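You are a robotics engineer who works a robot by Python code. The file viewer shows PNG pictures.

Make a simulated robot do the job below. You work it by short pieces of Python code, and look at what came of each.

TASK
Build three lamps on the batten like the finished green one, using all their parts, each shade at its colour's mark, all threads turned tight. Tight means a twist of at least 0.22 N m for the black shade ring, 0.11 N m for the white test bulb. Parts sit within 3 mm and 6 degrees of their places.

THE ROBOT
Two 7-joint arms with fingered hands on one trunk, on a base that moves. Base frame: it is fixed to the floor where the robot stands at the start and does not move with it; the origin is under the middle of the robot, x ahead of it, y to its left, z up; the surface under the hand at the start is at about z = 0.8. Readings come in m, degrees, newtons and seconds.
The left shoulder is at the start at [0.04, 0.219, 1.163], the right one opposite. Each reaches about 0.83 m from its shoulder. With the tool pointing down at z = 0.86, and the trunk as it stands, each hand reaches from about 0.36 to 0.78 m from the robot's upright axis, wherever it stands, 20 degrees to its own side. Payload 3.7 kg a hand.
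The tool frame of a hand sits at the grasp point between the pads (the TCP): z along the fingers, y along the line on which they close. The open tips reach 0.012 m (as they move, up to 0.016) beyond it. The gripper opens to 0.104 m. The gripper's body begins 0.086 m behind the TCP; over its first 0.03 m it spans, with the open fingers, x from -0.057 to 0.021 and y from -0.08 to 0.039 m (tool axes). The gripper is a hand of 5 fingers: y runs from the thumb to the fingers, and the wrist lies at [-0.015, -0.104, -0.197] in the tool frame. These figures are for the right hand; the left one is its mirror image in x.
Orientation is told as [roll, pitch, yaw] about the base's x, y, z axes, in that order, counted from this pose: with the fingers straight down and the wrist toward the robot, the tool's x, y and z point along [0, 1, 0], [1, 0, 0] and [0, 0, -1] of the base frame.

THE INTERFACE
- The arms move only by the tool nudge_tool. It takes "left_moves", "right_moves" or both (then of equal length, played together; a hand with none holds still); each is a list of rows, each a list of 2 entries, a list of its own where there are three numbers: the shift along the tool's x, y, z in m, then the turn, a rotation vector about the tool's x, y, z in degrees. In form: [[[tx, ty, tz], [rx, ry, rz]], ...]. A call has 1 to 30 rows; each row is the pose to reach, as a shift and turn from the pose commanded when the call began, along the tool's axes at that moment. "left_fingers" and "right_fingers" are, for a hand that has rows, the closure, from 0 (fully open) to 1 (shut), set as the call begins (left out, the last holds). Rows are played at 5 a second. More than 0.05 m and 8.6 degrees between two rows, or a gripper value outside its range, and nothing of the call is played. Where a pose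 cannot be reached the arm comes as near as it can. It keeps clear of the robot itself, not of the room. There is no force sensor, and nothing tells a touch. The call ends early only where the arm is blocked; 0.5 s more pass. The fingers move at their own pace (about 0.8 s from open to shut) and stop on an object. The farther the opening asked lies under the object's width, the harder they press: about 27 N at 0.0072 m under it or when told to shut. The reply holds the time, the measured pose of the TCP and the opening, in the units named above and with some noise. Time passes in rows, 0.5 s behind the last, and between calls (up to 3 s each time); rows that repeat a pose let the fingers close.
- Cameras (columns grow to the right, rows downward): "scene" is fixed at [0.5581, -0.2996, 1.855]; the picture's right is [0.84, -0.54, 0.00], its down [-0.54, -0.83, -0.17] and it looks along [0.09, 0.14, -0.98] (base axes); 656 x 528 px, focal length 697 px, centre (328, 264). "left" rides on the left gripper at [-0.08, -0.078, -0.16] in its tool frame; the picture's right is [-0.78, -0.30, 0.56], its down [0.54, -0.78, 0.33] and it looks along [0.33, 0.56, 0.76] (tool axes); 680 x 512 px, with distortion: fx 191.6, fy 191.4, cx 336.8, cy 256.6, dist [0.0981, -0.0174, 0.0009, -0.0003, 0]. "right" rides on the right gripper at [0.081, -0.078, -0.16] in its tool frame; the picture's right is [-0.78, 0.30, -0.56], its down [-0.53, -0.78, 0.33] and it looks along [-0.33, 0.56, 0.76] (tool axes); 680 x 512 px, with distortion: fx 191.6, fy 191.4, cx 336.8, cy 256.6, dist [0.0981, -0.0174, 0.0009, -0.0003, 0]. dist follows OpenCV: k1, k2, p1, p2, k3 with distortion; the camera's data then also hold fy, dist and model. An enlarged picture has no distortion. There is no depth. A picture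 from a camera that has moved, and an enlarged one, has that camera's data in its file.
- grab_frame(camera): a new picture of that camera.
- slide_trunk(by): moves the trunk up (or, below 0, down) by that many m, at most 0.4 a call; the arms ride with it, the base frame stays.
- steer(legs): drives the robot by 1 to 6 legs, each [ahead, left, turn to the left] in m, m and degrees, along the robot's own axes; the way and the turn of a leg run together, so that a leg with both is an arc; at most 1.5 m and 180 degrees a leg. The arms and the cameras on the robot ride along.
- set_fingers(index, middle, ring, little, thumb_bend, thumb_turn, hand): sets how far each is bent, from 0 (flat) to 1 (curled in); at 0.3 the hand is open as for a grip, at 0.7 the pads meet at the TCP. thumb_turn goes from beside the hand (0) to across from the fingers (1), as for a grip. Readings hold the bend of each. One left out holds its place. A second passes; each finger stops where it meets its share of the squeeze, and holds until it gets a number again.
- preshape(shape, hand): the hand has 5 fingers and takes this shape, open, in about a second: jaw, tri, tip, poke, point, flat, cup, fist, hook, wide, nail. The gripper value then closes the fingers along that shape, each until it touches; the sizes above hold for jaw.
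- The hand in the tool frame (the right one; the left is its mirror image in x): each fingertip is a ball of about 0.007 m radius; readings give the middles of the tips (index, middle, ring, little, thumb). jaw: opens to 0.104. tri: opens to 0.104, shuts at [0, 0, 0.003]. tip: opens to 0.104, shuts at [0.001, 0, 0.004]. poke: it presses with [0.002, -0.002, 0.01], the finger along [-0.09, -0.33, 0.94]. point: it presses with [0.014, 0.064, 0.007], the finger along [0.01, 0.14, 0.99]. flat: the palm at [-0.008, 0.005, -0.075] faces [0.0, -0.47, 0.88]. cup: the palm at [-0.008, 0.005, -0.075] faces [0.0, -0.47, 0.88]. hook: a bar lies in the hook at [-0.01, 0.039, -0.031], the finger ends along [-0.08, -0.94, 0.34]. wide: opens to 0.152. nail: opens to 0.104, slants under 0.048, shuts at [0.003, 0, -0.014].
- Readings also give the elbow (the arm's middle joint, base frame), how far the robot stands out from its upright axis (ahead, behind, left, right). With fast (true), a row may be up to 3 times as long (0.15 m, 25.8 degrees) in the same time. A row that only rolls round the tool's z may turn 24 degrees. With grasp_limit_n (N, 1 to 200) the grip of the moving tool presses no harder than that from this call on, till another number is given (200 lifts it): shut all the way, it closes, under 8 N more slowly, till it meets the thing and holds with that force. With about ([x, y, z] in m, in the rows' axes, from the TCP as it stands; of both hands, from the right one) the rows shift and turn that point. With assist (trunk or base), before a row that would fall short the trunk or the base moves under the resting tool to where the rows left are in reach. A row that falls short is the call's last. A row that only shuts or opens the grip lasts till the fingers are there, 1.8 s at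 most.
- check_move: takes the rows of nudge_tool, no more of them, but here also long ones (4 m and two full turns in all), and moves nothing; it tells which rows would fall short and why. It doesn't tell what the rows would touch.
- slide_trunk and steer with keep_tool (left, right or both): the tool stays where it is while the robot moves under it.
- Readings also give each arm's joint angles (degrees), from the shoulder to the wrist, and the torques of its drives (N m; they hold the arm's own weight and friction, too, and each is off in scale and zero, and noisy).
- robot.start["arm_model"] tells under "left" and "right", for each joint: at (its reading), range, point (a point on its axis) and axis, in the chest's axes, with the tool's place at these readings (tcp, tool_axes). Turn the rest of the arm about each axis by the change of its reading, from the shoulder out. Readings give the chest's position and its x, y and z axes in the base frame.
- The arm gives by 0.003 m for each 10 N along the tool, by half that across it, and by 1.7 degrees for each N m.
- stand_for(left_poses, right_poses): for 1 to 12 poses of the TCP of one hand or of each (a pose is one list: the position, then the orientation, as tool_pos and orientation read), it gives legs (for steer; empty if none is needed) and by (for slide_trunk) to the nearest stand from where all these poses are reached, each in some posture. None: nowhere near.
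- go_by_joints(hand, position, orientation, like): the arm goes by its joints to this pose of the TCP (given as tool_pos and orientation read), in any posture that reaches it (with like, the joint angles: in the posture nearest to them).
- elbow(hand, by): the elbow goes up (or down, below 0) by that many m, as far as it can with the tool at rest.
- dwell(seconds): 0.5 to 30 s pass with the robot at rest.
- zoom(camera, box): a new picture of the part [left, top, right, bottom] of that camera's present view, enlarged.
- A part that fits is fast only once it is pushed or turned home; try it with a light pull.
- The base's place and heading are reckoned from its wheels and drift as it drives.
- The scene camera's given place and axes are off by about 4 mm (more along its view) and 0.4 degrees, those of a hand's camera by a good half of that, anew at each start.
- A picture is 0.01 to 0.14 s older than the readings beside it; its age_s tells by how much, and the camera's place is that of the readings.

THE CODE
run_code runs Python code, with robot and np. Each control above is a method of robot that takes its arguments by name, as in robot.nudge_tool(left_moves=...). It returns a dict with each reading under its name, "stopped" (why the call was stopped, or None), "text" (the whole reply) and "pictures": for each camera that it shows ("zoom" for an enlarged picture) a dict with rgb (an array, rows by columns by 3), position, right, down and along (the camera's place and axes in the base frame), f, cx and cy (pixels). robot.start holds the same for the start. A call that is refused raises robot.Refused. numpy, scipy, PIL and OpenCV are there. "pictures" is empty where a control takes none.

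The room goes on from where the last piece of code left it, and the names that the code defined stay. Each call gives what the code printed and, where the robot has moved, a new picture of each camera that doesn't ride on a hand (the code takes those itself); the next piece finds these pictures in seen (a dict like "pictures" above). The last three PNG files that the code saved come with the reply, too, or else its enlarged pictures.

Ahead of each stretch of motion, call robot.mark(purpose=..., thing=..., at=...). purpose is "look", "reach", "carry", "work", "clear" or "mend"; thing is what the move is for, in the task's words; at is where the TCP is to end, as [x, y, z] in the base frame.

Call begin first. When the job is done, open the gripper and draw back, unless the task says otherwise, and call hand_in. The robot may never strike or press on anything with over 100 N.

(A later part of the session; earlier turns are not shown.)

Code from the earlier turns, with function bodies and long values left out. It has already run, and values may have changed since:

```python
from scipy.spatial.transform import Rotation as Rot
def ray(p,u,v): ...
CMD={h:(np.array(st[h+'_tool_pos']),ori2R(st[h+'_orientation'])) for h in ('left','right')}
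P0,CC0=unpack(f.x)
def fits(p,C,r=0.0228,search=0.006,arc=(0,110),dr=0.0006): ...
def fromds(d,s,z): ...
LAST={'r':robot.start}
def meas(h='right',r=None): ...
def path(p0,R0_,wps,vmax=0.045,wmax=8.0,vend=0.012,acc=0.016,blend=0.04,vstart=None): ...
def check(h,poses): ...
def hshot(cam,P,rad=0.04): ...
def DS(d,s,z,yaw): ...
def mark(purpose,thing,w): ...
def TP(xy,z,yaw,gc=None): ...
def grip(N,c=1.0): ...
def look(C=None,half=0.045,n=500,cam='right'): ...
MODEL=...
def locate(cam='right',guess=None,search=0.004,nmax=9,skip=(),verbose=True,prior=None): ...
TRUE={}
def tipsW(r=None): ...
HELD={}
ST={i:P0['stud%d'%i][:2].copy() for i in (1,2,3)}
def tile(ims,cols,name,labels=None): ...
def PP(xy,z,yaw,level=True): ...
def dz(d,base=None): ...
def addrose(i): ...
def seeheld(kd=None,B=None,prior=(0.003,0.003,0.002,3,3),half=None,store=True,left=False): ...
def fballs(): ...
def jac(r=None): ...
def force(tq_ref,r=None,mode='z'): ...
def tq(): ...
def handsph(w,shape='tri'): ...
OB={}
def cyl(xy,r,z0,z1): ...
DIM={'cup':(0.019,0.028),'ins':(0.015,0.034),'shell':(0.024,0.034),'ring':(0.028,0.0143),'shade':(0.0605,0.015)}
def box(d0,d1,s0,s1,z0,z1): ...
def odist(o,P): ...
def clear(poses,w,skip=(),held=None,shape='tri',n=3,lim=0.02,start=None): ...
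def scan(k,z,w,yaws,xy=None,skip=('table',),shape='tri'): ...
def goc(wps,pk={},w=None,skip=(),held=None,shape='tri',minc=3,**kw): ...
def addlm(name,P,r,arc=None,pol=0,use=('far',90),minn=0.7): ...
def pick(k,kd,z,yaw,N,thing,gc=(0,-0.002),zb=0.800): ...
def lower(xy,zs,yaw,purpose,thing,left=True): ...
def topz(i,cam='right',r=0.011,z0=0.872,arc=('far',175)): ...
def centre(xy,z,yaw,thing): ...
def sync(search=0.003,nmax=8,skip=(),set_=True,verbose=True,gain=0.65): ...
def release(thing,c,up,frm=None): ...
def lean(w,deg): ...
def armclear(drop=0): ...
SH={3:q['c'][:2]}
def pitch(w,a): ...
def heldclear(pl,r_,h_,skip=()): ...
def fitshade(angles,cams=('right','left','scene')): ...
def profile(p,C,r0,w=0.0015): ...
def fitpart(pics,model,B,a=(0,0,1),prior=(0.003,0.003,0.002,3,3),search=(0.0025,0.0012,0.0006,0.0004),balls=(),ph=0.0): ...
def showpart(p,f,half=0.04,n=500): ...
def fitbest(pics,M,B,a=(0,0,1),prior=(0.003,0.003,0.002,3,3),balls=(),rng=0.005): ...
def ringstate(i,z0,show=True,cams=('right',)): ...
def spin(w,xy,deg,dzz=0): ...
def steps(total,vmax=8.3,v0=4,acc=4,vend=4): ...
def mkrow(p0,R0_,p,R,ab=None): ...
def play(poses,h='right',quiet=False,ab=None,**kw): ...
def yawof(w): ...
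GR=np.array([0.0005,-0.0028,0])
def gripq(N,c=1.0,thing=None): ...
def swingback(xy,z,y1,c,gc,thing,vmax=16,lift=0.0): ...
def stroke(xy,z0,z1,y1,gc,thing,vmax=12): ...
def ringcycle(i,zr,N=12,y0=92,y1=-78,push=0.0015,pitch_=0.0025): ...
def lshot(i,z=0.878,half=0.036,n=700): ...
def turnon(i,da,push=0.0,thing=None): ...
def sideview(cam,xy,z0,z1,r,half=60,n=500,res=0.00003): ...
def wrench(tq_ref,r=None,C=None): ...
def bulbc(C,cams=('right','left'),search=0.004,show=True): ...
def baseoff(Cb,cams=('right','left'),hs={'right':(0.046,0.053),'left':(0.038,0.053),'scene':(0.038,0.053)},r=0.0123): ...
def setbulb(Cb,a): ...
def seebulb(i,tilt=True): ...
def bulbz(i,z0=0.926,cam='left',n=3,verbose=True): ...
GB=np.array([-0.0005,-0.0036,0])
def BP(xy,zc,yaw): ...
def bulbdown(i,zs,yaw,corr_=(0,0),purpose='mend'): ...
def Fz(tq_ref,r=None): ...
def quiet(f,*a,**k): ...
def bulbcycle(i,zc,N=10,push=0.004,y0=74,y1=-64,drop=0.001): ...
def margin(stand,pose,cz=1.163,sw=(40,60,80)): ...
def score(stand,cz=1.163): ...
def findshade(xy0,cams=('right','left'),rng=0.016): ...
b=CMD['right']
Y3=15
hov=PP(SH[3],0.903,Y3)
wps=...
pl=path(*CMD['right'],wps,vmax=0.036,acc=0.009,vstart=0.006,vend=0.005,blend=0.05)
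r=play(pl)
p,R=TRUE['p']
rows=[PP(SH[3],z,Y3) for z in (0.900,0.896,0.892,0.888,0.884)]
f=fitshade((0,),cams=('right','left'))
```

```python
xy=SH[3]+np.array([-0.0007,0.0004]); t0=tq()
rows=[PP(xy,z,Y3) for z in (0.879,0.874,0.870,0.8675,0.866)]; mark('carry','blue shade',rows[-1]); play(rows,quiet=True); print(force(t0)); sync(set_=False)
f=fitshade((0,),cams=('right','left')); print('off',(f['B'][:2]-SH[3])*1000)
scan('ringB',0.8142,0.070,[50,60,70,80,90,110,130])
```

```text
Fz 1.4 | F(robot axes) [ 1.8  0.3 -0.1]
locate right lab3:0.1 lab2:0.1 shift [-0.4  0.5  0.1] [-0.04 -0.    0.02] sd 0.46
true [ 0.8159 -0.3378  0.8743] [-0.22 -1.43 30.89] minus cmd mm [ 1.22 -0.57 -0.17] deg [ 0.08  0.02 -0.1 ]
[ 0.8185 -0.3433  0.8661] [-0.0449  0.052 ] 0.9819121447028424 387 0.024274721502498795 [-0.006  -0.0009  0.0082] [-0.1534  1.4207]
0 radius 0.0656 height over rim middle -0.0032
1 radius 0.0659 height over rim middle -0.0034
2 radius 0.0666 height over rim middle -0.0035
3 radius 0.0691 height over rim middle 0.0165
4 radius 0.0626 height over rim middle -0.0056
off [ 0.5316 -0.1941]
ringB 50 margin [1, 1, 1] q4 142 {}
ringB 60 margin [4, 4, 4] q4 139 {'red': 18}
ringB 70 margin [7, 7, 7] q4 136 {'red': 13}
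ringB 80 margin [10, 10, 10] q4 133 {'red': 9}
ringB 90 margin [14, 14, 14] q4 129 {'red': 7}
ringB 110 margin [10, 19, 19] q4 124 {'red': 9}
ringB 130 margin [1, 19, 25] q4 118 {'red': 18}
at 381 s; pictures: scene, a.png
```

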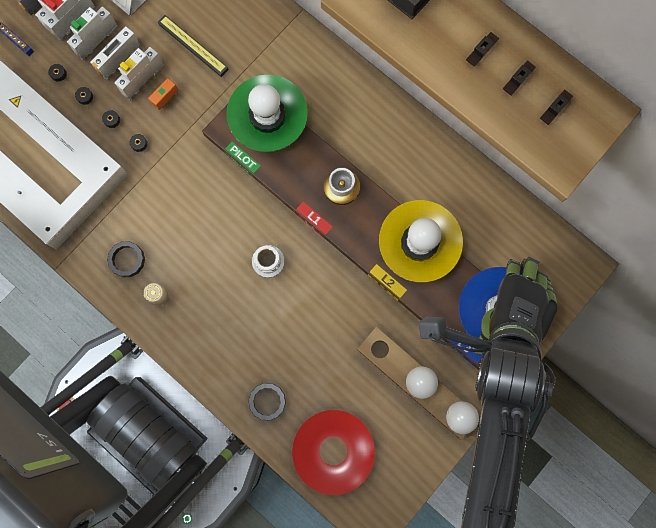

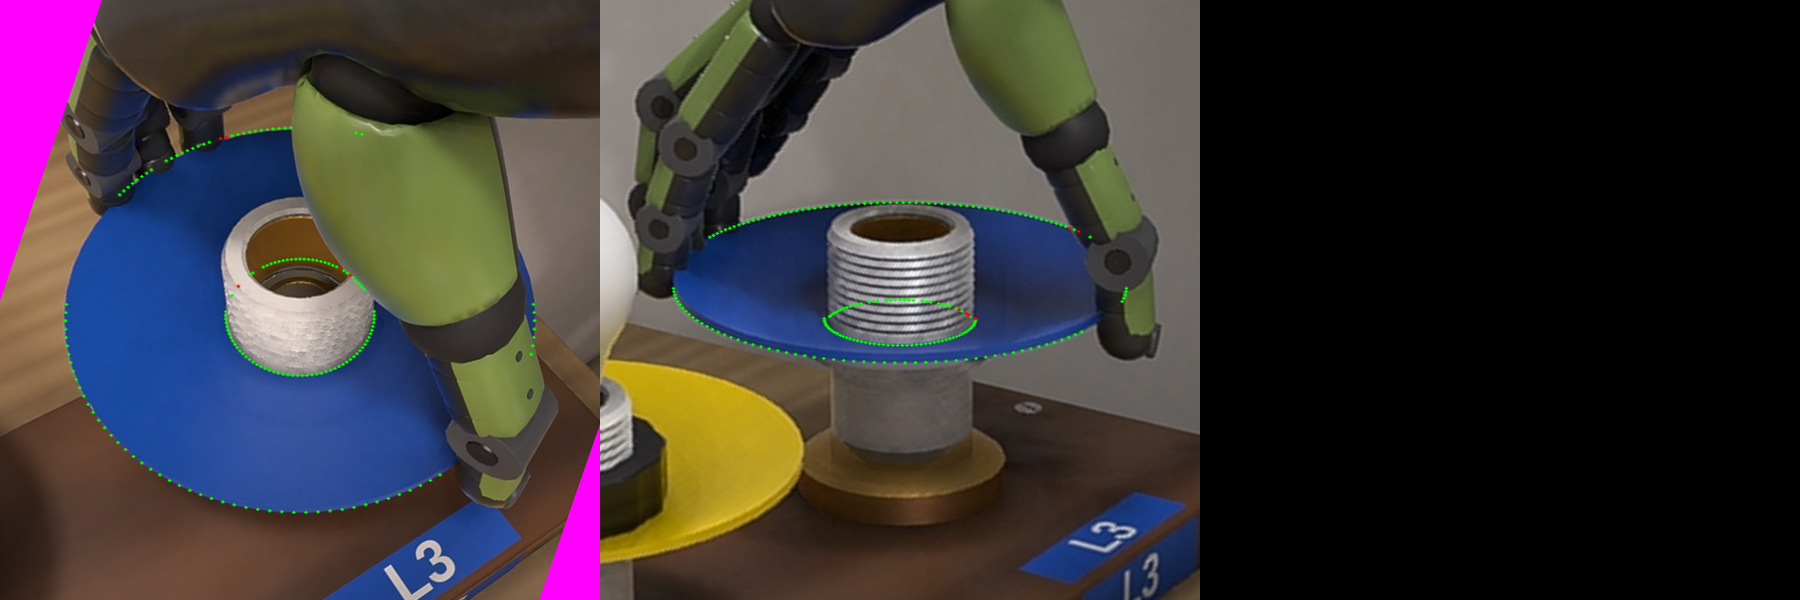

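```python
OB['L3']+= [('c',ST[3].copy(),0.0605,0.876,0.881),('c',ST[3].copy(),0.046,0.868,0.875)]
b=CMD['right']; up=dz(0.045,b); YR=90; hov=TP(P0['ringB'],0.850,YR,gc=GR)
mark('clear','blue shade',up); play([b],fingers=0.05,quiet=True,grasp_limit_n=12)
pl=path(*b,[up,DS(0.53,-0.47,0.915,52),hov],vstart=0.008,blend=0.04)
print(len(pl),check('right',pl),clear(pl,0.142,shape='jaw',skip=('table','L3')))
mark('reach','black shade ring',hov); play(pl)
r=robot.preshape(shape='tri',hand='right'); LAST['r']=r
sync()
z=hshot('right',P0['ringB'],0.045); f=fitbest([z],MODEL['ring'],np.r_[P0['ringB'][:2],0.8],prior=(0.003,0.003,0.0003,0.3,0.3),balls=fballs()); print(f['B'],f['inl'],(f['B'][:2]-P0['ringB'][:2])*1000)
tile([showpart(z,f,0.05,600),look(np.r_[SH[3],0.87],0.07,600,'left')[1]['rgb']],2,'a.png')
```

```text
13 every row is in reach {'bulbL2': 12}
t=386.0 right pos [ 0.4679 -0.2664  0.8499] ori [ -0.3  -0.1 105.9] err mm [ 0.9  1.  -0.1] deg [ 0.18 -0.26 -0.09] open 0.144 q [83.9, 75.4, -111.4, 134.1, 94.0, -40.6, -42.0] chest z 1.1618 
locate right insA:0.2 pbulb:0.3 shift [-1.3  0.1 -0.1] [-0.02 -0.15  0.16] sd 0.77
true [ 0.4677 -0.2674  0.8486] [ -0.17  -0.17 106.13] minus cmd mm [ 0.68 -0.07 -1.38] deg [ 0.21 -0.11  0.14]
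[ 0.4674 -0.2702  0.7998] 0.9461538461538461 [ 0.1153 -0.0159]
at 387 s; pictures: scene, a.png
```

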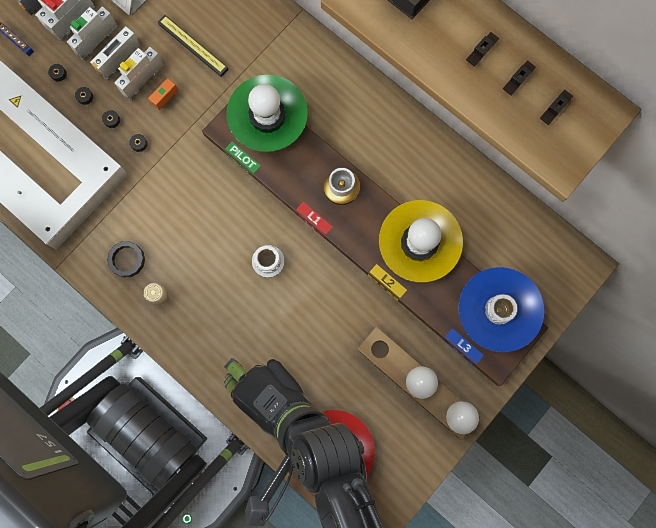

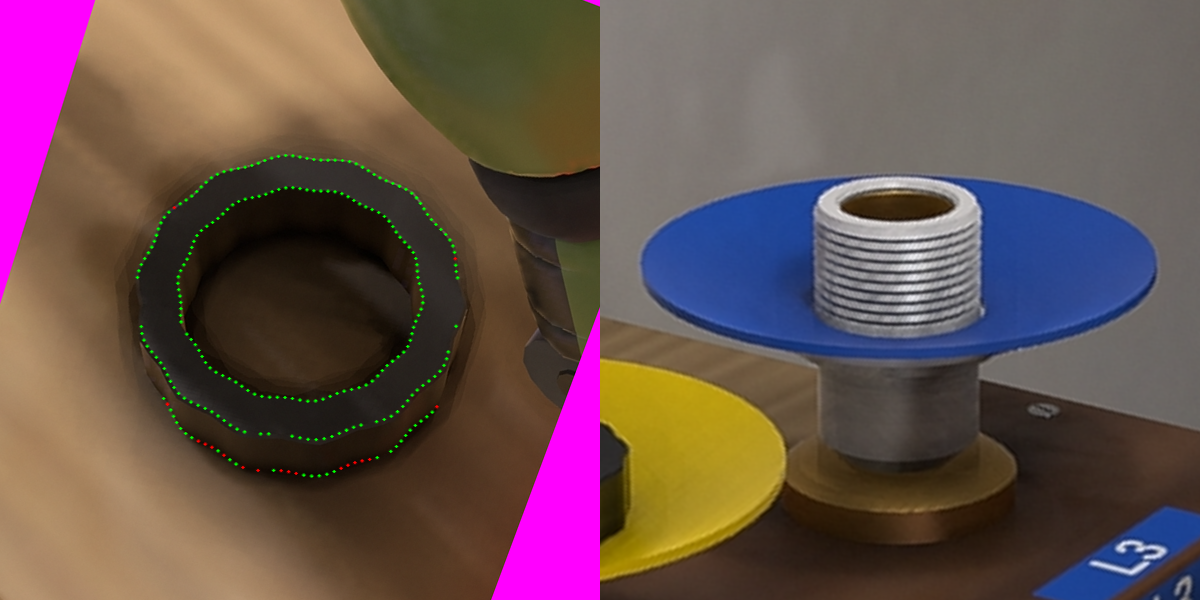

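```python
g=TP(P0['ringB'],0.8142,YR,gc=GR); mark('reach','black shade ring',g)
goc([g],pk=dict(vstart=0.003,vend=0.004,acc=0.005),fingers=0.36,quiet=True)
grip(12); OB.pop('ringB',None); sync(set_=False)
im,f=seeheld('ring',np.r_[P0['ringB'][:2],0.8]); tile([im],1,'a.png')
```

```text
t=390.0 right pos [ 0.4668 -0.2674  0.8142] ori [ -0.3  -0.1 105.9] err mm [-0.2 -0.   0. ] deg [ 0.18 -0.26 -0.09] open 0.0462 q [78.8, 72.8, -113.3, 130.7, 90.0, -35.8, -43.1] chest z 1.1618 
[[0.0085, 0.0301, 0.0037], [-0.0089, 0.0291, 0.004], [-0.0259, -0.007, -0.0596], [-0.0362, -0.0072, -0.0651], [0.0004, -0.031, 0.0026]] [0.52, 0.52, 0.98, 0.99, 0.53, 1.0]
locate right insA:0.4 pbulb:0.3 shift [-0.8 -0.9 -1.2] [ 0.06 -0.06  0.16] sd 0.79
true [ 0.4671 -0.2674  0.8131] [ -0.19  -0.17 106.12] minus cmd mm [ 0.11 -0.09 -1.06] deg [ 0.22 -0.14  0.14]
ring B [ 0.4669 -0.2689  0.8008] tilt [0.62 0.39] | in tool mm [ 0.68 -1.35 12.37] axis deg [-0.9   0.38] | inl 0.90 n 218 med 0.060 sd [0.14 0.24 0.32 0.3  0.29]
at 390 s; pictures: scene, a.png
```

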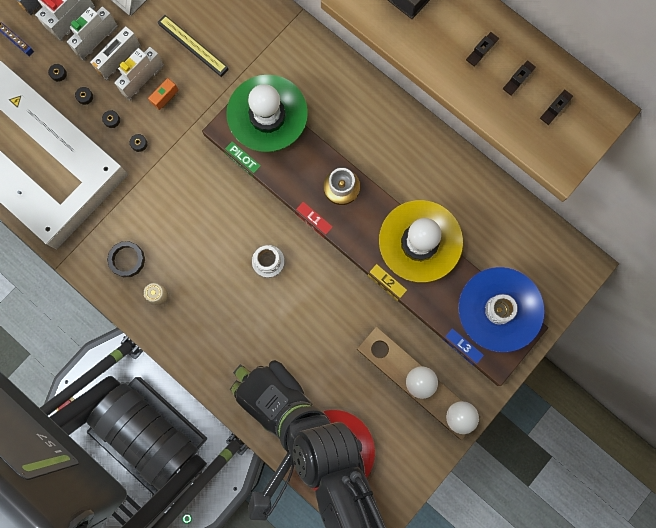

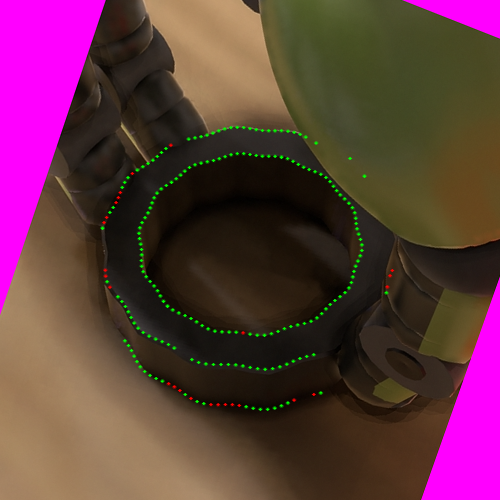

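```python
YS=86; b=CMD['right']; hov=PP(SH[3],0.900,YS)
wps=[dz(0.035,b),PP(fromds(0.50,-0.46,0)[:2],0.902,88),PP(fromds(0.63,-0.535,0)[:2],0.905,YS),hov]
mark('carry','black shade ring',hov); goc(wps,pk=dict(vstart=0.008,vend=0.006,blend=0.04),w=0.055,held=DIM['ring'],skip=('table',))
sync(); im,f=seeheld(); print('off',(f['B'][:2]-SH[3])*1000); tile([im],1,'a.png')
```

```text
rows 13 clear {'L3': 6, 'red': 17}
t=393.1 right pos [ 0.8174 -0.3422  0.913 ] ori [ -0.7  -0.2 101.7] err mm [-0.7 -0.5  0.6] deg [-0.22  0.16 -0.29] open 0.0457 q [85.8, 38.7, -94.4, 32.2, 131.5, -85.6, -96.2] chest z 1.1626 
locate right bulb3:0.2 bulb2:0.4 lab3:0.3 screwR:0.5 lab2:0.2 lab1:0.6 shellA:0.4 shift [-1.5 -2.   0.5] [-0.03 -0.06  0.05] sd 0.35
true [ 0.8172 -0.3417  0.9124] [ -0.58  -0.16 101.91] minus cmd mm [-0.97  0.06  0.04] deg [-0.28  0.27 -0.08]
ring B [ 0.8179 -0.3423  0.8987] tilt [-0.42 -0.34] | in tool mm [-0.44 -0.8  13.75] axis deg [-0.1  -0.08] | inl 0.96 n 213 med 0.058 sd [0.14 0.2  0.28 0.29 0.29]
off [-0.0417  0.7735]
at 393 s; pictures: scene, a.png
```

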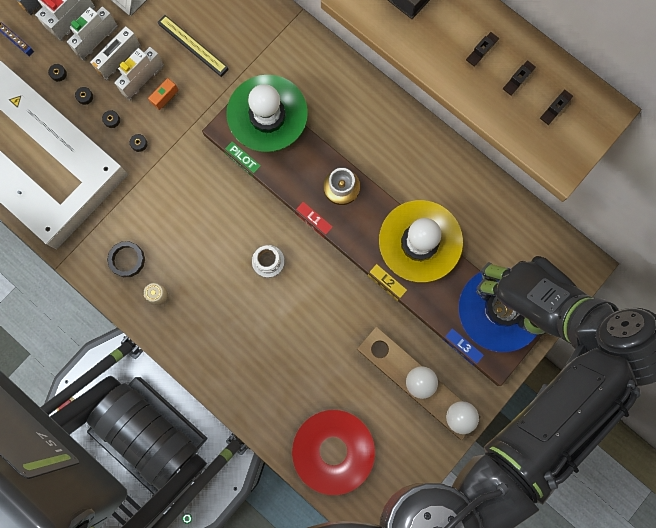

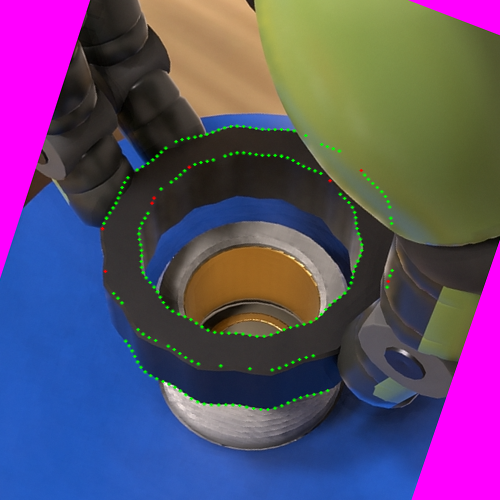

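```python
locate('left',search=0.006)
f=lower(SH[3],[0.8965,0.893,0.889,0.885,0.881,0.878,0.8755,0.874],YS,'carry','black shade ring on L3')
print(tq(),'shell top',topz(3,'right',0.01343,0.893))
```

```text
locate left insA:0.2 shellA:0.5 lab1:0.5 lab2:0.2 bulb2:0.1 bulb3:0.1 shift [-1.  -4.5  1.4] [ 0.04 -0.04 -0.17] sd 0.9
t=394.8 right pos [ 0.8183 -0.3438  0.8912] ori [ -0.5   0.2 101.7] err mm [ 1.  -1.4  3.4] deg [-0.03 -0.42 -0.28] open 0.0457 q [83.3, 36.9, -93.6, 28.8, 131.0, -85.3, -98.3] chest z 1.162 
Fz 4.5 | F(robot axes) [-0.4  0.1  4.5]
locate right s3:0.3 bulb3:0.2 bulb2:0.3 lab3:0.2 screwR:0.5 lab2:0.2 lab1:0.3 shift [-0.  -0.8  0. ] [-0.05 -0.11 -0.  ] sd 0.29
true [ 0.8174 -0.3421  0.8907] [ -0.29   0.23 101.87] minus cmd mm [0.08 0.32 2.98] deg [-0.1  -0.22 -0.12]
ring B [ 0.8182 -0.3425  0.8767] tilt [ 0.18 -0.17] | in tool mm [-0.67 -0.58 14.05] axis deg [-0.43 -0.43] | inl 0.86 n 209 med 0.084 sd [0.14 0.2  0.3  0.3  0.31]
off mm [0.3175 0.5609]
[15.95  0.61  2.84 -1.08  0.4   0.16  0.  ] shell top (np.float64(0.8934), np.float64(0.0))
at 395 s; pictures: scene, a.png
```

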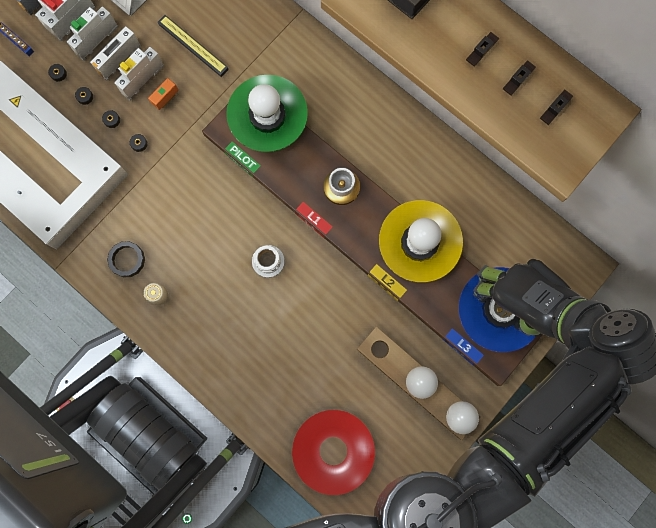

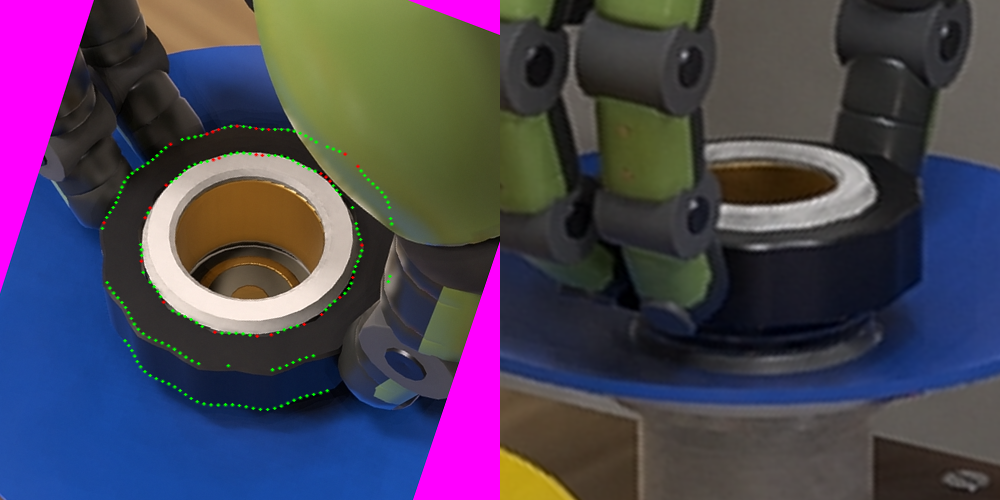

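```python
def ringrel(i,z0):
    f=quiet(ringstate,i,z0); st=topz(i,'right',0.01343,0.893)[0]; f['z']=f['B'][2]-(st-0.8932)
    print('ring z %.4f (raw %.4f, shell %.4f) phase %.1f'%(f['z'],f['B'][2],st,f['ph']%(360/14)),'off',np.round((f['B'][:2]-SH[i])*1000,2),'tilt',np.round(f['tilt'],2),'inl %.2f'%f['inl']); return f
thing='black shade ring on L3'; RL=[]
fa=ringrel(3,0.8767); z=CMD['right'][0][2]
r=stroke(SH[3],z-0.0003,z-0.0017,-78,None,thing,vmax=8.3); print(r['right_fingertips'],tq()); quiet(sync,set_=False)
fb=ringrel(3,0.876); RL.append((86,-78,fa['z'],fb['z'],tq())); tile(fa['ims']+fb['ims']+[look(np.r_[SH[3],0.88],0.042,450,'left')[1]['rgb']],3,'a.png')
```

```text
ring z 0.8775 (raw 0.8777, shell 0.8934) phase 10.8 off [0.06 0.06] tilt [0.05 0.01] inl 0.96
t=399.4 right pos [ 0.8192 -0.3429  0.8909] ori [  0.1   0.1 -62. ] err mm [0.5 0.7 4.8] deg [ 0.11 -0.17  0.01] open 0.0453 q [95.7, 36.3, -115.0, 73.3, 67.4, -87.2, 119.1] chest z 1.1619 
[[0.0086, 0.029, 0.0045], [-0.0094, 0.0294, 0.0043], [-0.0248, -0.0045, -0.0649], [-0.0377, -0.0042, -0.0702], [0.0002, -0.0318, 0.0032]] [15.21  0.14  3.31 -2.01 -0.49 -0.39  0.24]
ring z 0.8766 (raw 0.8764, shell 0.8930) phase 2.6 off [-0.04 -0.08] tilt [-0.06 -0.14] inl 0.93
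at 399 s; pictures: scene, a.png
```

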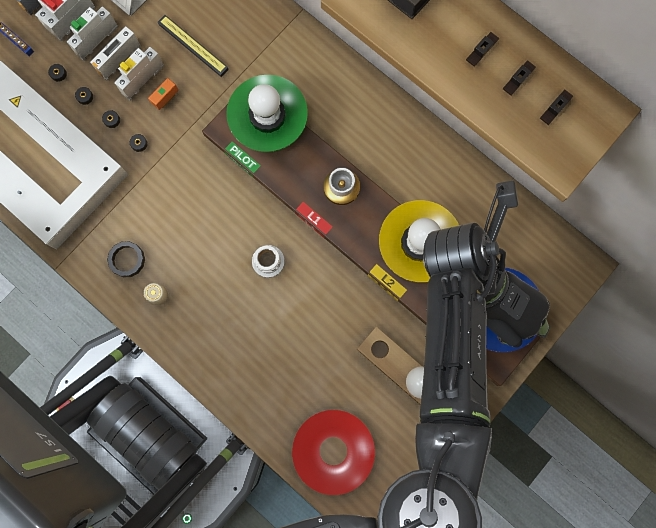

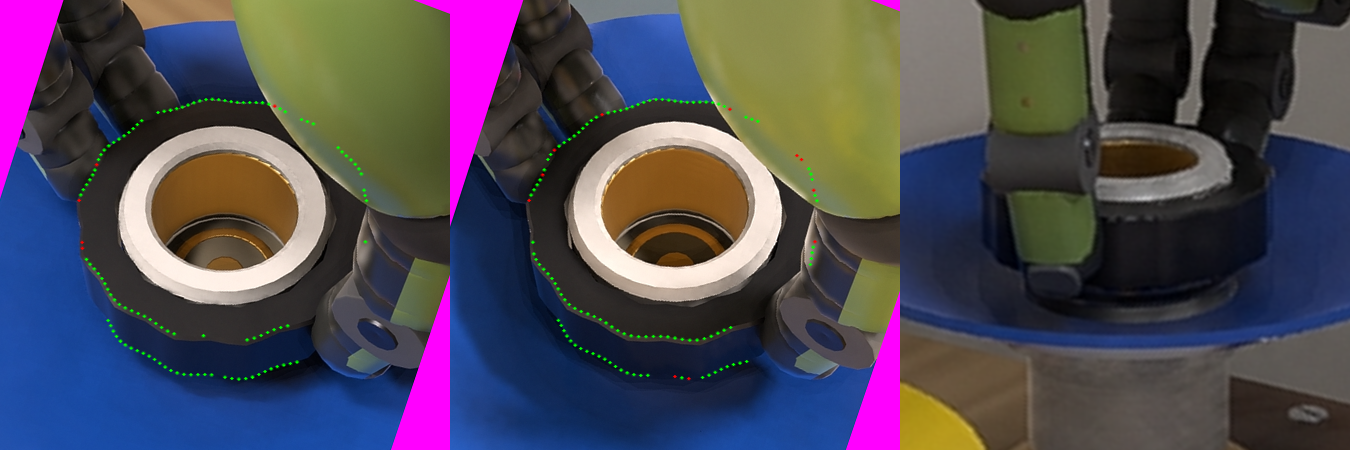

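```python
def ringcyc(i,zr,N=12,y0=86,y1=-80,push=0.001,pitch_=0.0025,show=True):
    thing='black shade ring on L%d'%i; low=zr<0.8715
    swingback(SH[i],zr+(0.0148 if low else 0.0140),y0,0.37 if low else 0.36,GR,thing,lift=0.0012 if low else 0,vmax=18); quiet(sync,nmax=6)
    fa=ringrel(i,zr); p,R=TRUE['p']; o=R.T@(fa['B']-p)
    assert abs(o[:2]-GR[:2]).max()<0.0035 and 0.012<o[2]<0.018,o
    gripq(N,thing=thing); z=CMD['right'][0][2]; drop=min(pitch_*(y0-y1)/360,max(0,fa['z']-0.868))
    r=stroke(SH[i],z-push,z-push-drop,y1,GR,thing,vmax=14); quiet(sync,set_=False,nmax=5)
    fb=ringrel(i,fa['z']-drop); slip=(fb['ph']-fa['ph']-(y1-y0)+12.86)%25.714-12.86; T=np.array(r['right_fingertips'])
    print('  slip %.1f  j7 %.2f  thumb x %.1f fingers x %.1f'%(slip,tq()[6],T[4,0]*1000,(T[0,0]+T[1,0])*500),'grip at',np.round(o*1000,1)); RL.append((y0,y1,fa['z'],fb['z'],tq()))
    if show: tile(fa['ims']+fb['ims']+[look(np.r_[SH[i],0.88],0.042,450,'left')[1]['rgb']],3,'a.png')
    return fa,fb,fa['z']-drop,slip
zr=0.8765
for k in range(3): fa,fb,zr,slip=ringcyc(3,zr)
```

```text
ring z 0.8766 (raw 0.8768, shell 0.8934) phase 3.0 off [-0.02  0.06] tilt [0.03 0.01] inl 0.96
t=408.5 right pos [ 0.8192 -0.3446  0.8899] ori [  0.3   0.  -64.3] err mm [-0.   1.4  1.7] deg [ 0.17 -0.34 -0.29] open 0.0444 q [88.8, 37.9, -102.7, 72.7, 59.7, -93.5, 117.9] chest z 1.1623 
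ring z 0.8755 (raw 0.8753, shell 0.8930) phase 18.9 off [-0.03 -0.12] tilt [-0.07 -0.16] inl 0.92
  slip 1.9  j7 0.25  thumb x -1.0 fingers x -0.4 grip at [-0.1 -3.3 13.6]
ring z 0.8755 (raw 0.8757, shell 0.8934) phase 18.7 off [ 0.01 -0.01] tilt [-0.01 -0.03] inl 0.97
t=417.7 right pos [ 0.8177 -0.345   0.8886] ori [  0.3  -0.1 -64.5] err mm [-0.6  0.1  1.1] deg [ 0.1  -0.25 -0.49] open 0.0458 q [87.5, 37.9, -100.9, 72.6, 58.6, -94.3, 117.9] chest z 1.1646 
ring z 0.8747 (raw 0.8745, shell 0.8930) phase 7.1 off [0.02 0.  ] tilt [ 0.02 -0.07] inl 0.95
  slip 0.1  j7 0.06  thumb x -0.3 fingers x 0.1 grip at [ 0.6 -1.6 14.1]
ring z 0.8742 (raw 0.8744, shell 0.8934) phase 7.7 off [-0.01  0.03] tilt [ 0.03 -0.01] inl 0.96
t=425.6 right pos [ 0.8184 -0.3456  0.8875] ori [  0.   -0.8 -64. ] err mm [-0.9  0.7  1.4] deg [-0.57 -0.35  0.01] open 0.0444 q [87.3, 38.1, -100.0, 72.7, 57.6, -95.1, 116.8] chest z 1.1598 
ring z 0.8734 (raw 0.8732, shell 0.8930) phase 23.4 off [-0.   -0.05] tilt [-0.04 -0.03] inl 0.94
  slip 1.7  j7 0.28  thumb x 0.3 fingers x 0.4 grip at [ 0.1 -3.9 13.7]
at 426 s; pictures: scene, a.png
```

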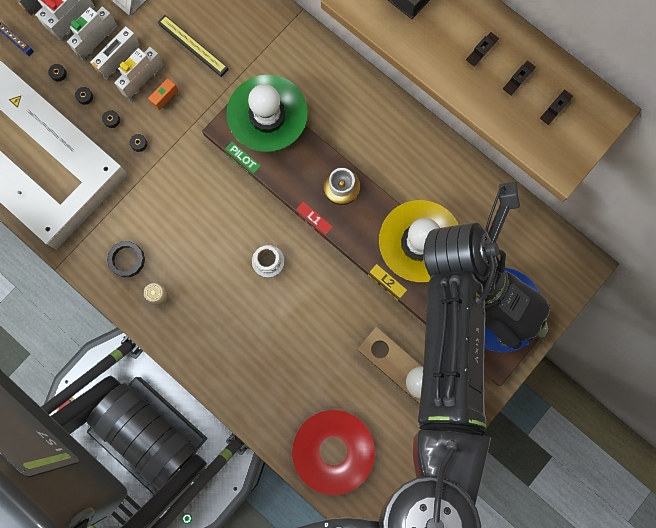

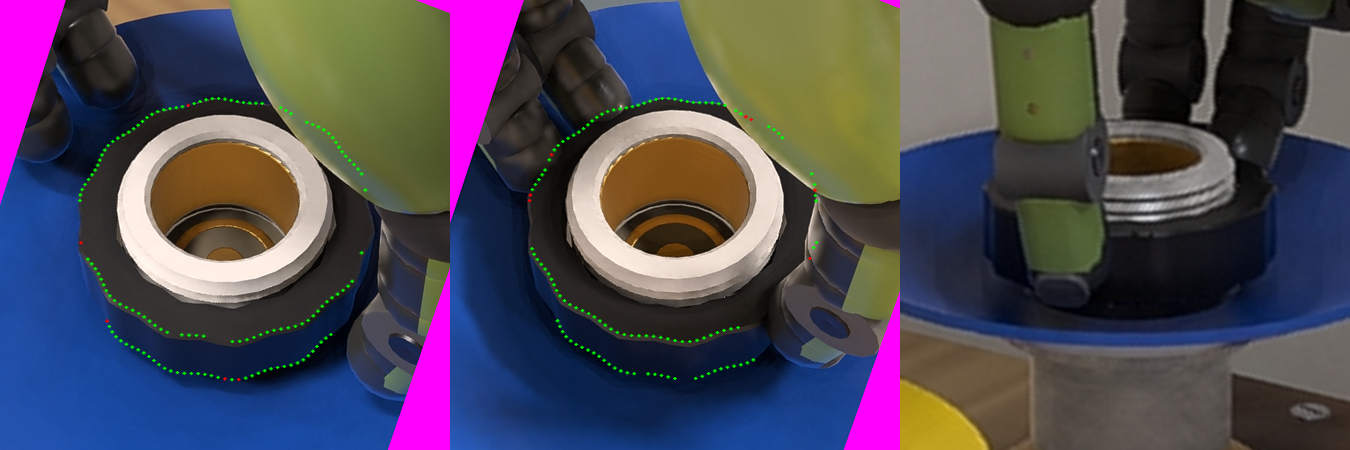

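```python
for k in range(4): fa,fb,zr,slip=ringcyc(3,zr)
print(zr)
```

```text
ring z 0.8732 (raw 0.8734, shell 0.8934) phase 23.3 off [-0.05  0.01] tilt [-0.01 -0.02] inl 0.92
t=433.9 right pos [ 0.8183 -0.3447  0.8873] ori [  0.3  -0.3 -64. ] err mm [-0.2  0.6  2.4] deg [-0.17 -0.46  0.01] open 0.0439 q [85.4, 38.2, -97.3, 72.7, 55.9, -95.6, 116.6] chest z 1.1618 
ring z 0.8724 (raw 0.8709, shell 0.8917) phase 13.6 off [0.28 0.14] tilt [0.17 0.24] inl 0.95
  slip 2.0  j7 0.11  thumb x -1.0 fingers x -0.1 grip at [ 0.5 -1.9 13.7]
ring z 0.8720 (raw 0.8722, shell 0.8934) phase 13.7 off [-0.04  0.04] tilt [0.06 0.01] inl 0.95
t=442.0 right pos [ 0.8184 -0.3444  0.886 ] ori [  0.2  -0.7 -64.4] err mm [-0.7  0.9  1.9] deg [-0.5  -0.46 -0.38] open 0.044 q [83.3, 37.9, -94.4, 71.9, 53.7, -96.7, 115.9] chest z 1.1638 
ring z 0.8710 (raw 0.8709, shell 0.8931) phase 3.2 off [-0.07 -0.05] tilt [ 0.08 -0.06] inl 0.94
  slip 1.2  j7 0.36  thumb x -1.5 fingers x -0.4 grip at [-0.4 -2.3 14.1]
ring z 0.8707 (raw 0.8709, shell 0.8934) phase 3.2 off [-0.07  0.05] tilt [ 0.13 -0.  ] inl 0.93
t=450.4 right pos [ 0.818  -0.3462  0.8837] ori [  0.   -0.3 -64.3] err mm [-0.1  0.1  0.3] deg [-0.29 -0.14 -0.29] open 0.044 q [85.8, 38.1, -98.1, 72.4, 56.6, -95.4, 116.7] chest z 1.1595 
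ring z 0.8702 (raw 0.8699, shell 0.8929) phase 18.7 off [ 0.05 -0.01] tilt [0.   0.06] inl 0.92
  slip 1.5  j7 0.11  thumb x -1.4 fingers x -0.4 grip at [ 1.8 -3.  14.6]
ring z 0.8697 (raw 0.8699, shell 0.8934) phase 18.5 off [-0.06  0.06] tilt [ 0.08 -0.  ] inl 0.91
t=458.3 right pos [ 0.8198 -0.3459  0.8838] ori [ -0.1  -0.2 -64.3] err mm [0.1 0.4 1.2] deg [-0.26  0.02 -0.29] open 0.0429 q [83.7, 37.9, -95.1, 71.5, 54.4, -96.0, 115.5] chest z 1.1627 
ring z 0.8694 (raw 0.8688, shell 0.8926) phase 9.4 off [-0.1   0.14] tilt [0.08 0.16] inl 0.90
  slip 2.6  j7 0.33  thumb x -1.3 fingers x 0.0 grip at [-0.5 -4.1 15. ]
0.8685675833173588
at 458 s; pictures: scene, a.png
```

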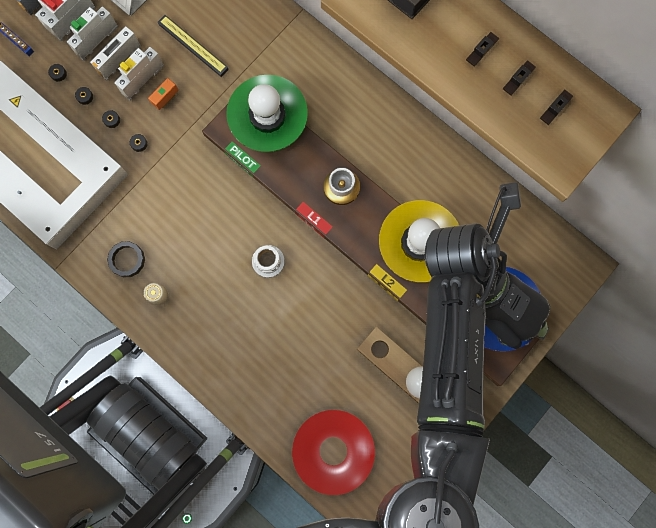

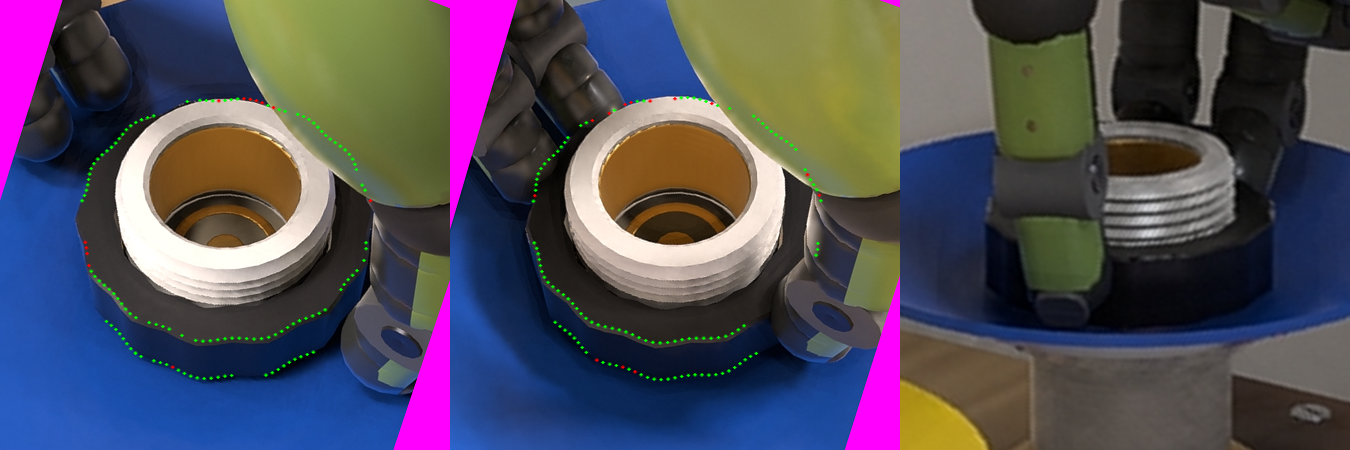

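```python
fa,fb,zr,slip=ringcyc(3,0.8686,y1=-14,push=0.0003)
print(tq())
```

```text
ring z 0.8689 (raw 0.8691, shell 0.8934) phase 8.5 off [-0.08 -0.06] tilt [-0.05 -0.06] inl 0.85
t=464.7 right pos [ 0.8197 -0.343   0.8829] ori [-0.1 -0.1  2.2] err mm [-0.9  0.5 -0.2] deg [-0.06 -0.06  0.21] open 0.0448 q [85.2, 57.8, -97.6, 89.5, 55.5, -55.3, 59.3] chest z 1.1587 
ring z 0.8680 (raw 0.8681, shell 0.8933) phase 12.9 off [0.11 0.04] tilt [0.02 0.03] inl 0.89
  slip 1.5  j7 0.17  thumb x -0.2 fingers x 0.4 grip at [ 0.7 -2.7 15.4]
[17.89  2.37  7.15 -2.46 -2.04  0.47  0.17]
at 465 s; pictures: scene, a.png
```

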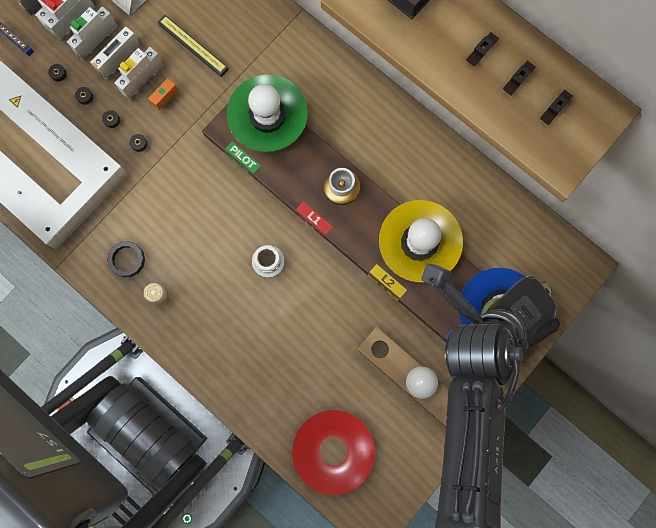

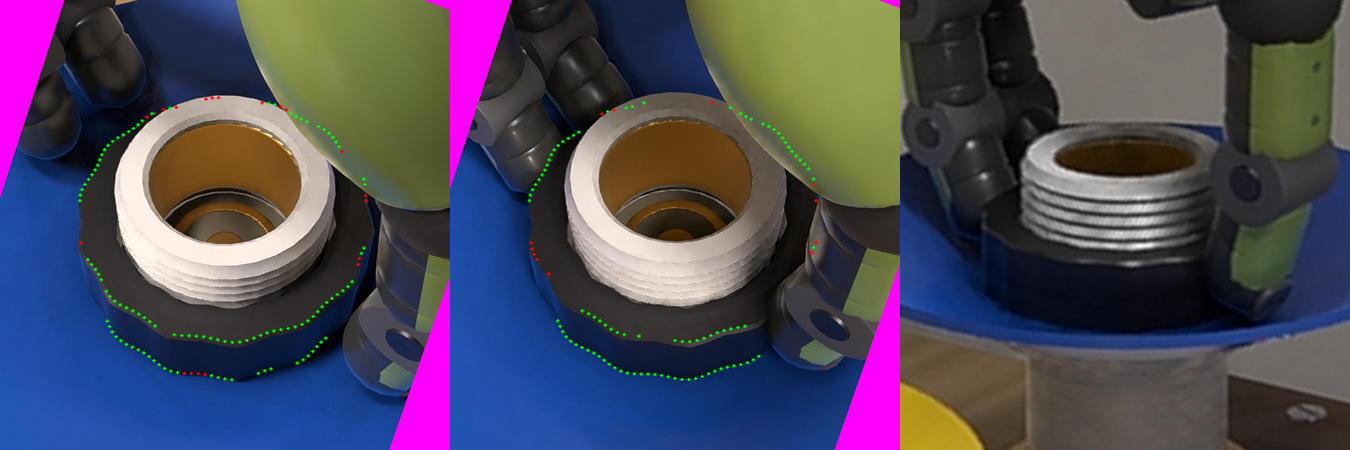

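```python
def tighten(i,fb,nmax=6,da=-11,stop=0.35,t0=None):
    t0=tq() if t0 is None else t0; ph=fb['ph']; tot=0
    for k in range(nmax):
        r=quiet(turnon,i,da); quiet(sync,set_=False,nmax=5); f=quiet(ringrel,i,0.868); d=(f['ph']-ph-da/2+12.86)%25.714-12.86+da/2; ph=f['ph']; tot+=d
        T=np.array(r['right_fingertips']); x=quiet(wrench,t0); p,R=meas(); e=Rot.from_matrix(R@CMD['right'][1].T).as_rotvec(degrees=True)
        print('yaw %.0f ring turned %.1f (sum %.1f) z %.4f j7 %.2f Mz %.2f F %s lag %.2f thumb x %.1f fingers x %.1f'%(yawof(CMD['right']),d,tot,f['z'],tq()[6],x[5],np.round(x[:3],1),e[2],T[4,0]*1000,(T[0,0]+T[1,0])*500))
        if tq()[6]-t0[6]>stop or d>da*0.3: break
    return f
T3=tq(); fc=tighten(3,fb,t0=T3)
tile(fc['ims']+[look(np.r_[SH[3],0.88],0.042,450,'left')[1]['rgb']],2,'a.png')
```

```text
yaw -25 ring turned -11.1 (sum -11.1) z 0.8677 j7 0.27 Mz -0.02 F [-0.3 -0.4 -0.4] lag 0.31 thumb x -0.2 fingers x 0.2
yaw -36 ring turned -10.1 (sum -21.2) z 0.8679 j7 0.19 Mz -0.14 F [-4.2 -0.3  1.6] lag 0.11 thumb x -0.7 fingers x 0.2
yaw -47 ring turned -10.6 (sum -31.8) z 0.8680 j7 0.33 Mz -0.35 F [-4.1  0.1  1.2] lag 0.11 thumb x -0.7 fingers x 0.2
yaw -58 ring turned -8.6 (sum -40.5) z 0.8684 j7 0.37 Mz -0.31 F [-4.6  0.1  1.7] lag 0.21 thumb x -2.2 fingers x 0.2
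yaw -69 ring turned -8.0 (sum -48.5) z 0.8678 j7 0.72 Mz -0.54 F [-4.7  0.2  1.3] lag 0.61 thumb x -3.3 fingers x 0.5
at 470 s; pictures: scene, a.png
```

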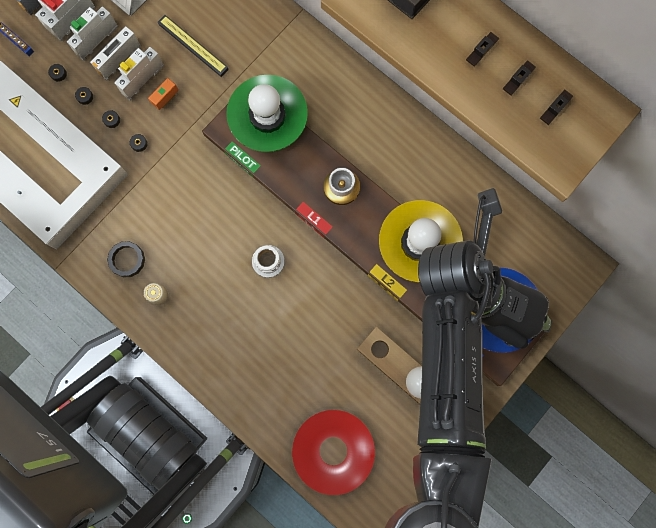

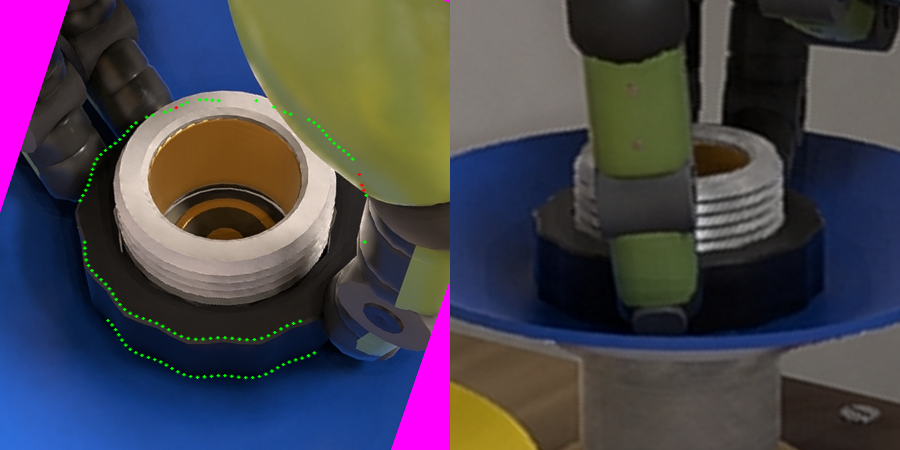

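```python
gripq(20,thing=thing); print(tq())
fc=ringrel(3,0.868)
fc=tighten(3,fc,nmax=1,da=-14,t0=T3)
tile(fc['ims']+[look(np.r_[SH[3],0.88],0.042,450,'left')[1]['rgb']],2,'a.png')
```

```text
[20.03  2.6   5.42 -2.02 -2.33 -0.09  0.75]
ring z 0.8682 (raw 0.8672, shell 0.8922) phase 15.7 off [0.46 0.13] tilt [0.35 0.17] inl 0.93
yaw -83 ring turned -4.0 (sum -4.0) z 0.8682 j7 1.12 Mz -0.87 F [-1.3  1.3  1.4] lag 1.11 thumb x -4.9 fingers x -0.4
at 471 s; pictures: scene, a.png
```

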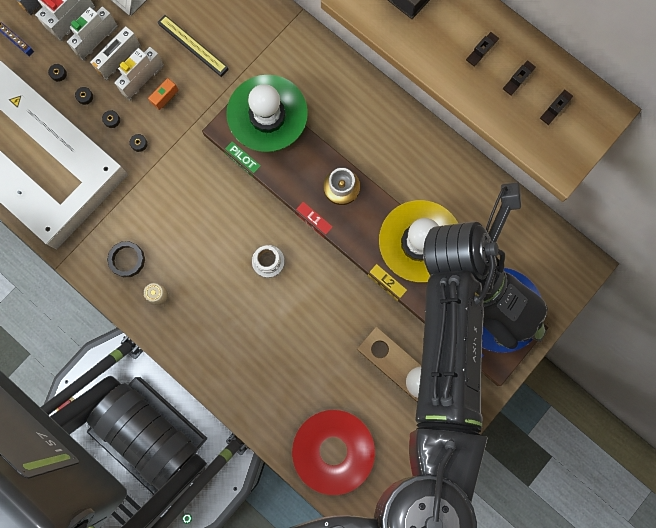

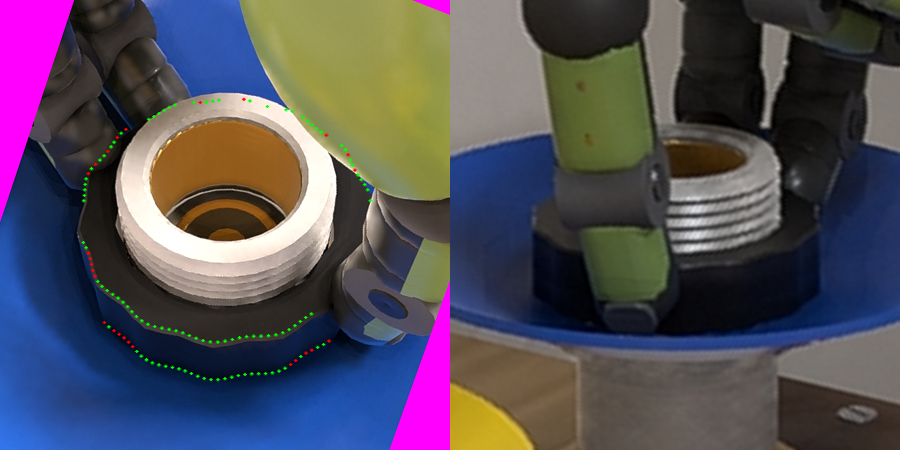

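```python
OB['L3'].append(('c',ST[3].copy(),0.0275,0.868,0.8825))
b=spin(CMD['right'],SH[3],3); up=dz(0.034,b); YP=25
hov=TP(P0['bulb3'],0.889,YP,gc=GB); hi=TP(P0['bulb3'],0.922,YP,gc=GB)
mark('clear',thing,up); play([b],fingers=0.37,quiet=True,grasp_limit_n=10)
mark('reach','white test bulb',hov)
goc([up,hi,hov],pk=dict(vstart=0.008,vend=0.008,blend=0.022),w=0.066,skip=('table','L3'))
sync()
z=hshot('right',P0['bulb3'],0.035); f=fits(z,P0['bulb3'],0.0224,search=0.003,dr=0); o,d=ray(f['pic'],*f['uvc']); print('bulb3 seen',o+d*f['D']-P0['bulb3'],f['rms'])
tile([look(P0['bulb3'],0.06,600)[1]['rgb'],look(np.r_[SH[3],0.875],0.065,600,'left')[1]['rgb']],2,'a.png')
```

```text
rows 18 clear {'bulb3': 15}
t=476.8 right pos [ 0.694  -0.4371  0.8882] ori [-0.1  0.  40.6] err mm [ 2.3 -0.7 -0.8] deg [-0.08 -0.07 -0.39] open 0.0648 q [81.7, 87.6, -95.6, 105.9, 90.9, -40.0, -8.6] chest z 1.1621 
locate right bulb2:0.3 bulb3:0.1 s3:0.3 lab3:0.3 lab2:0.1 lab1:0.1 shift [0.4 0.5 0.8] [-0.06 -0.01  0.02] sd 0.3
true [ 0.695  -0.4372  0.8883] [-0.04  0.06 40.79] minus cmd mm [ 3.28 -0.86 -0.74] deg [-0.07  0.02 -0.19]
bulb3 seen [-0.  0. -0.] 3.958757989843284e-05
at 477 s; pictures: scene, a.png
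```

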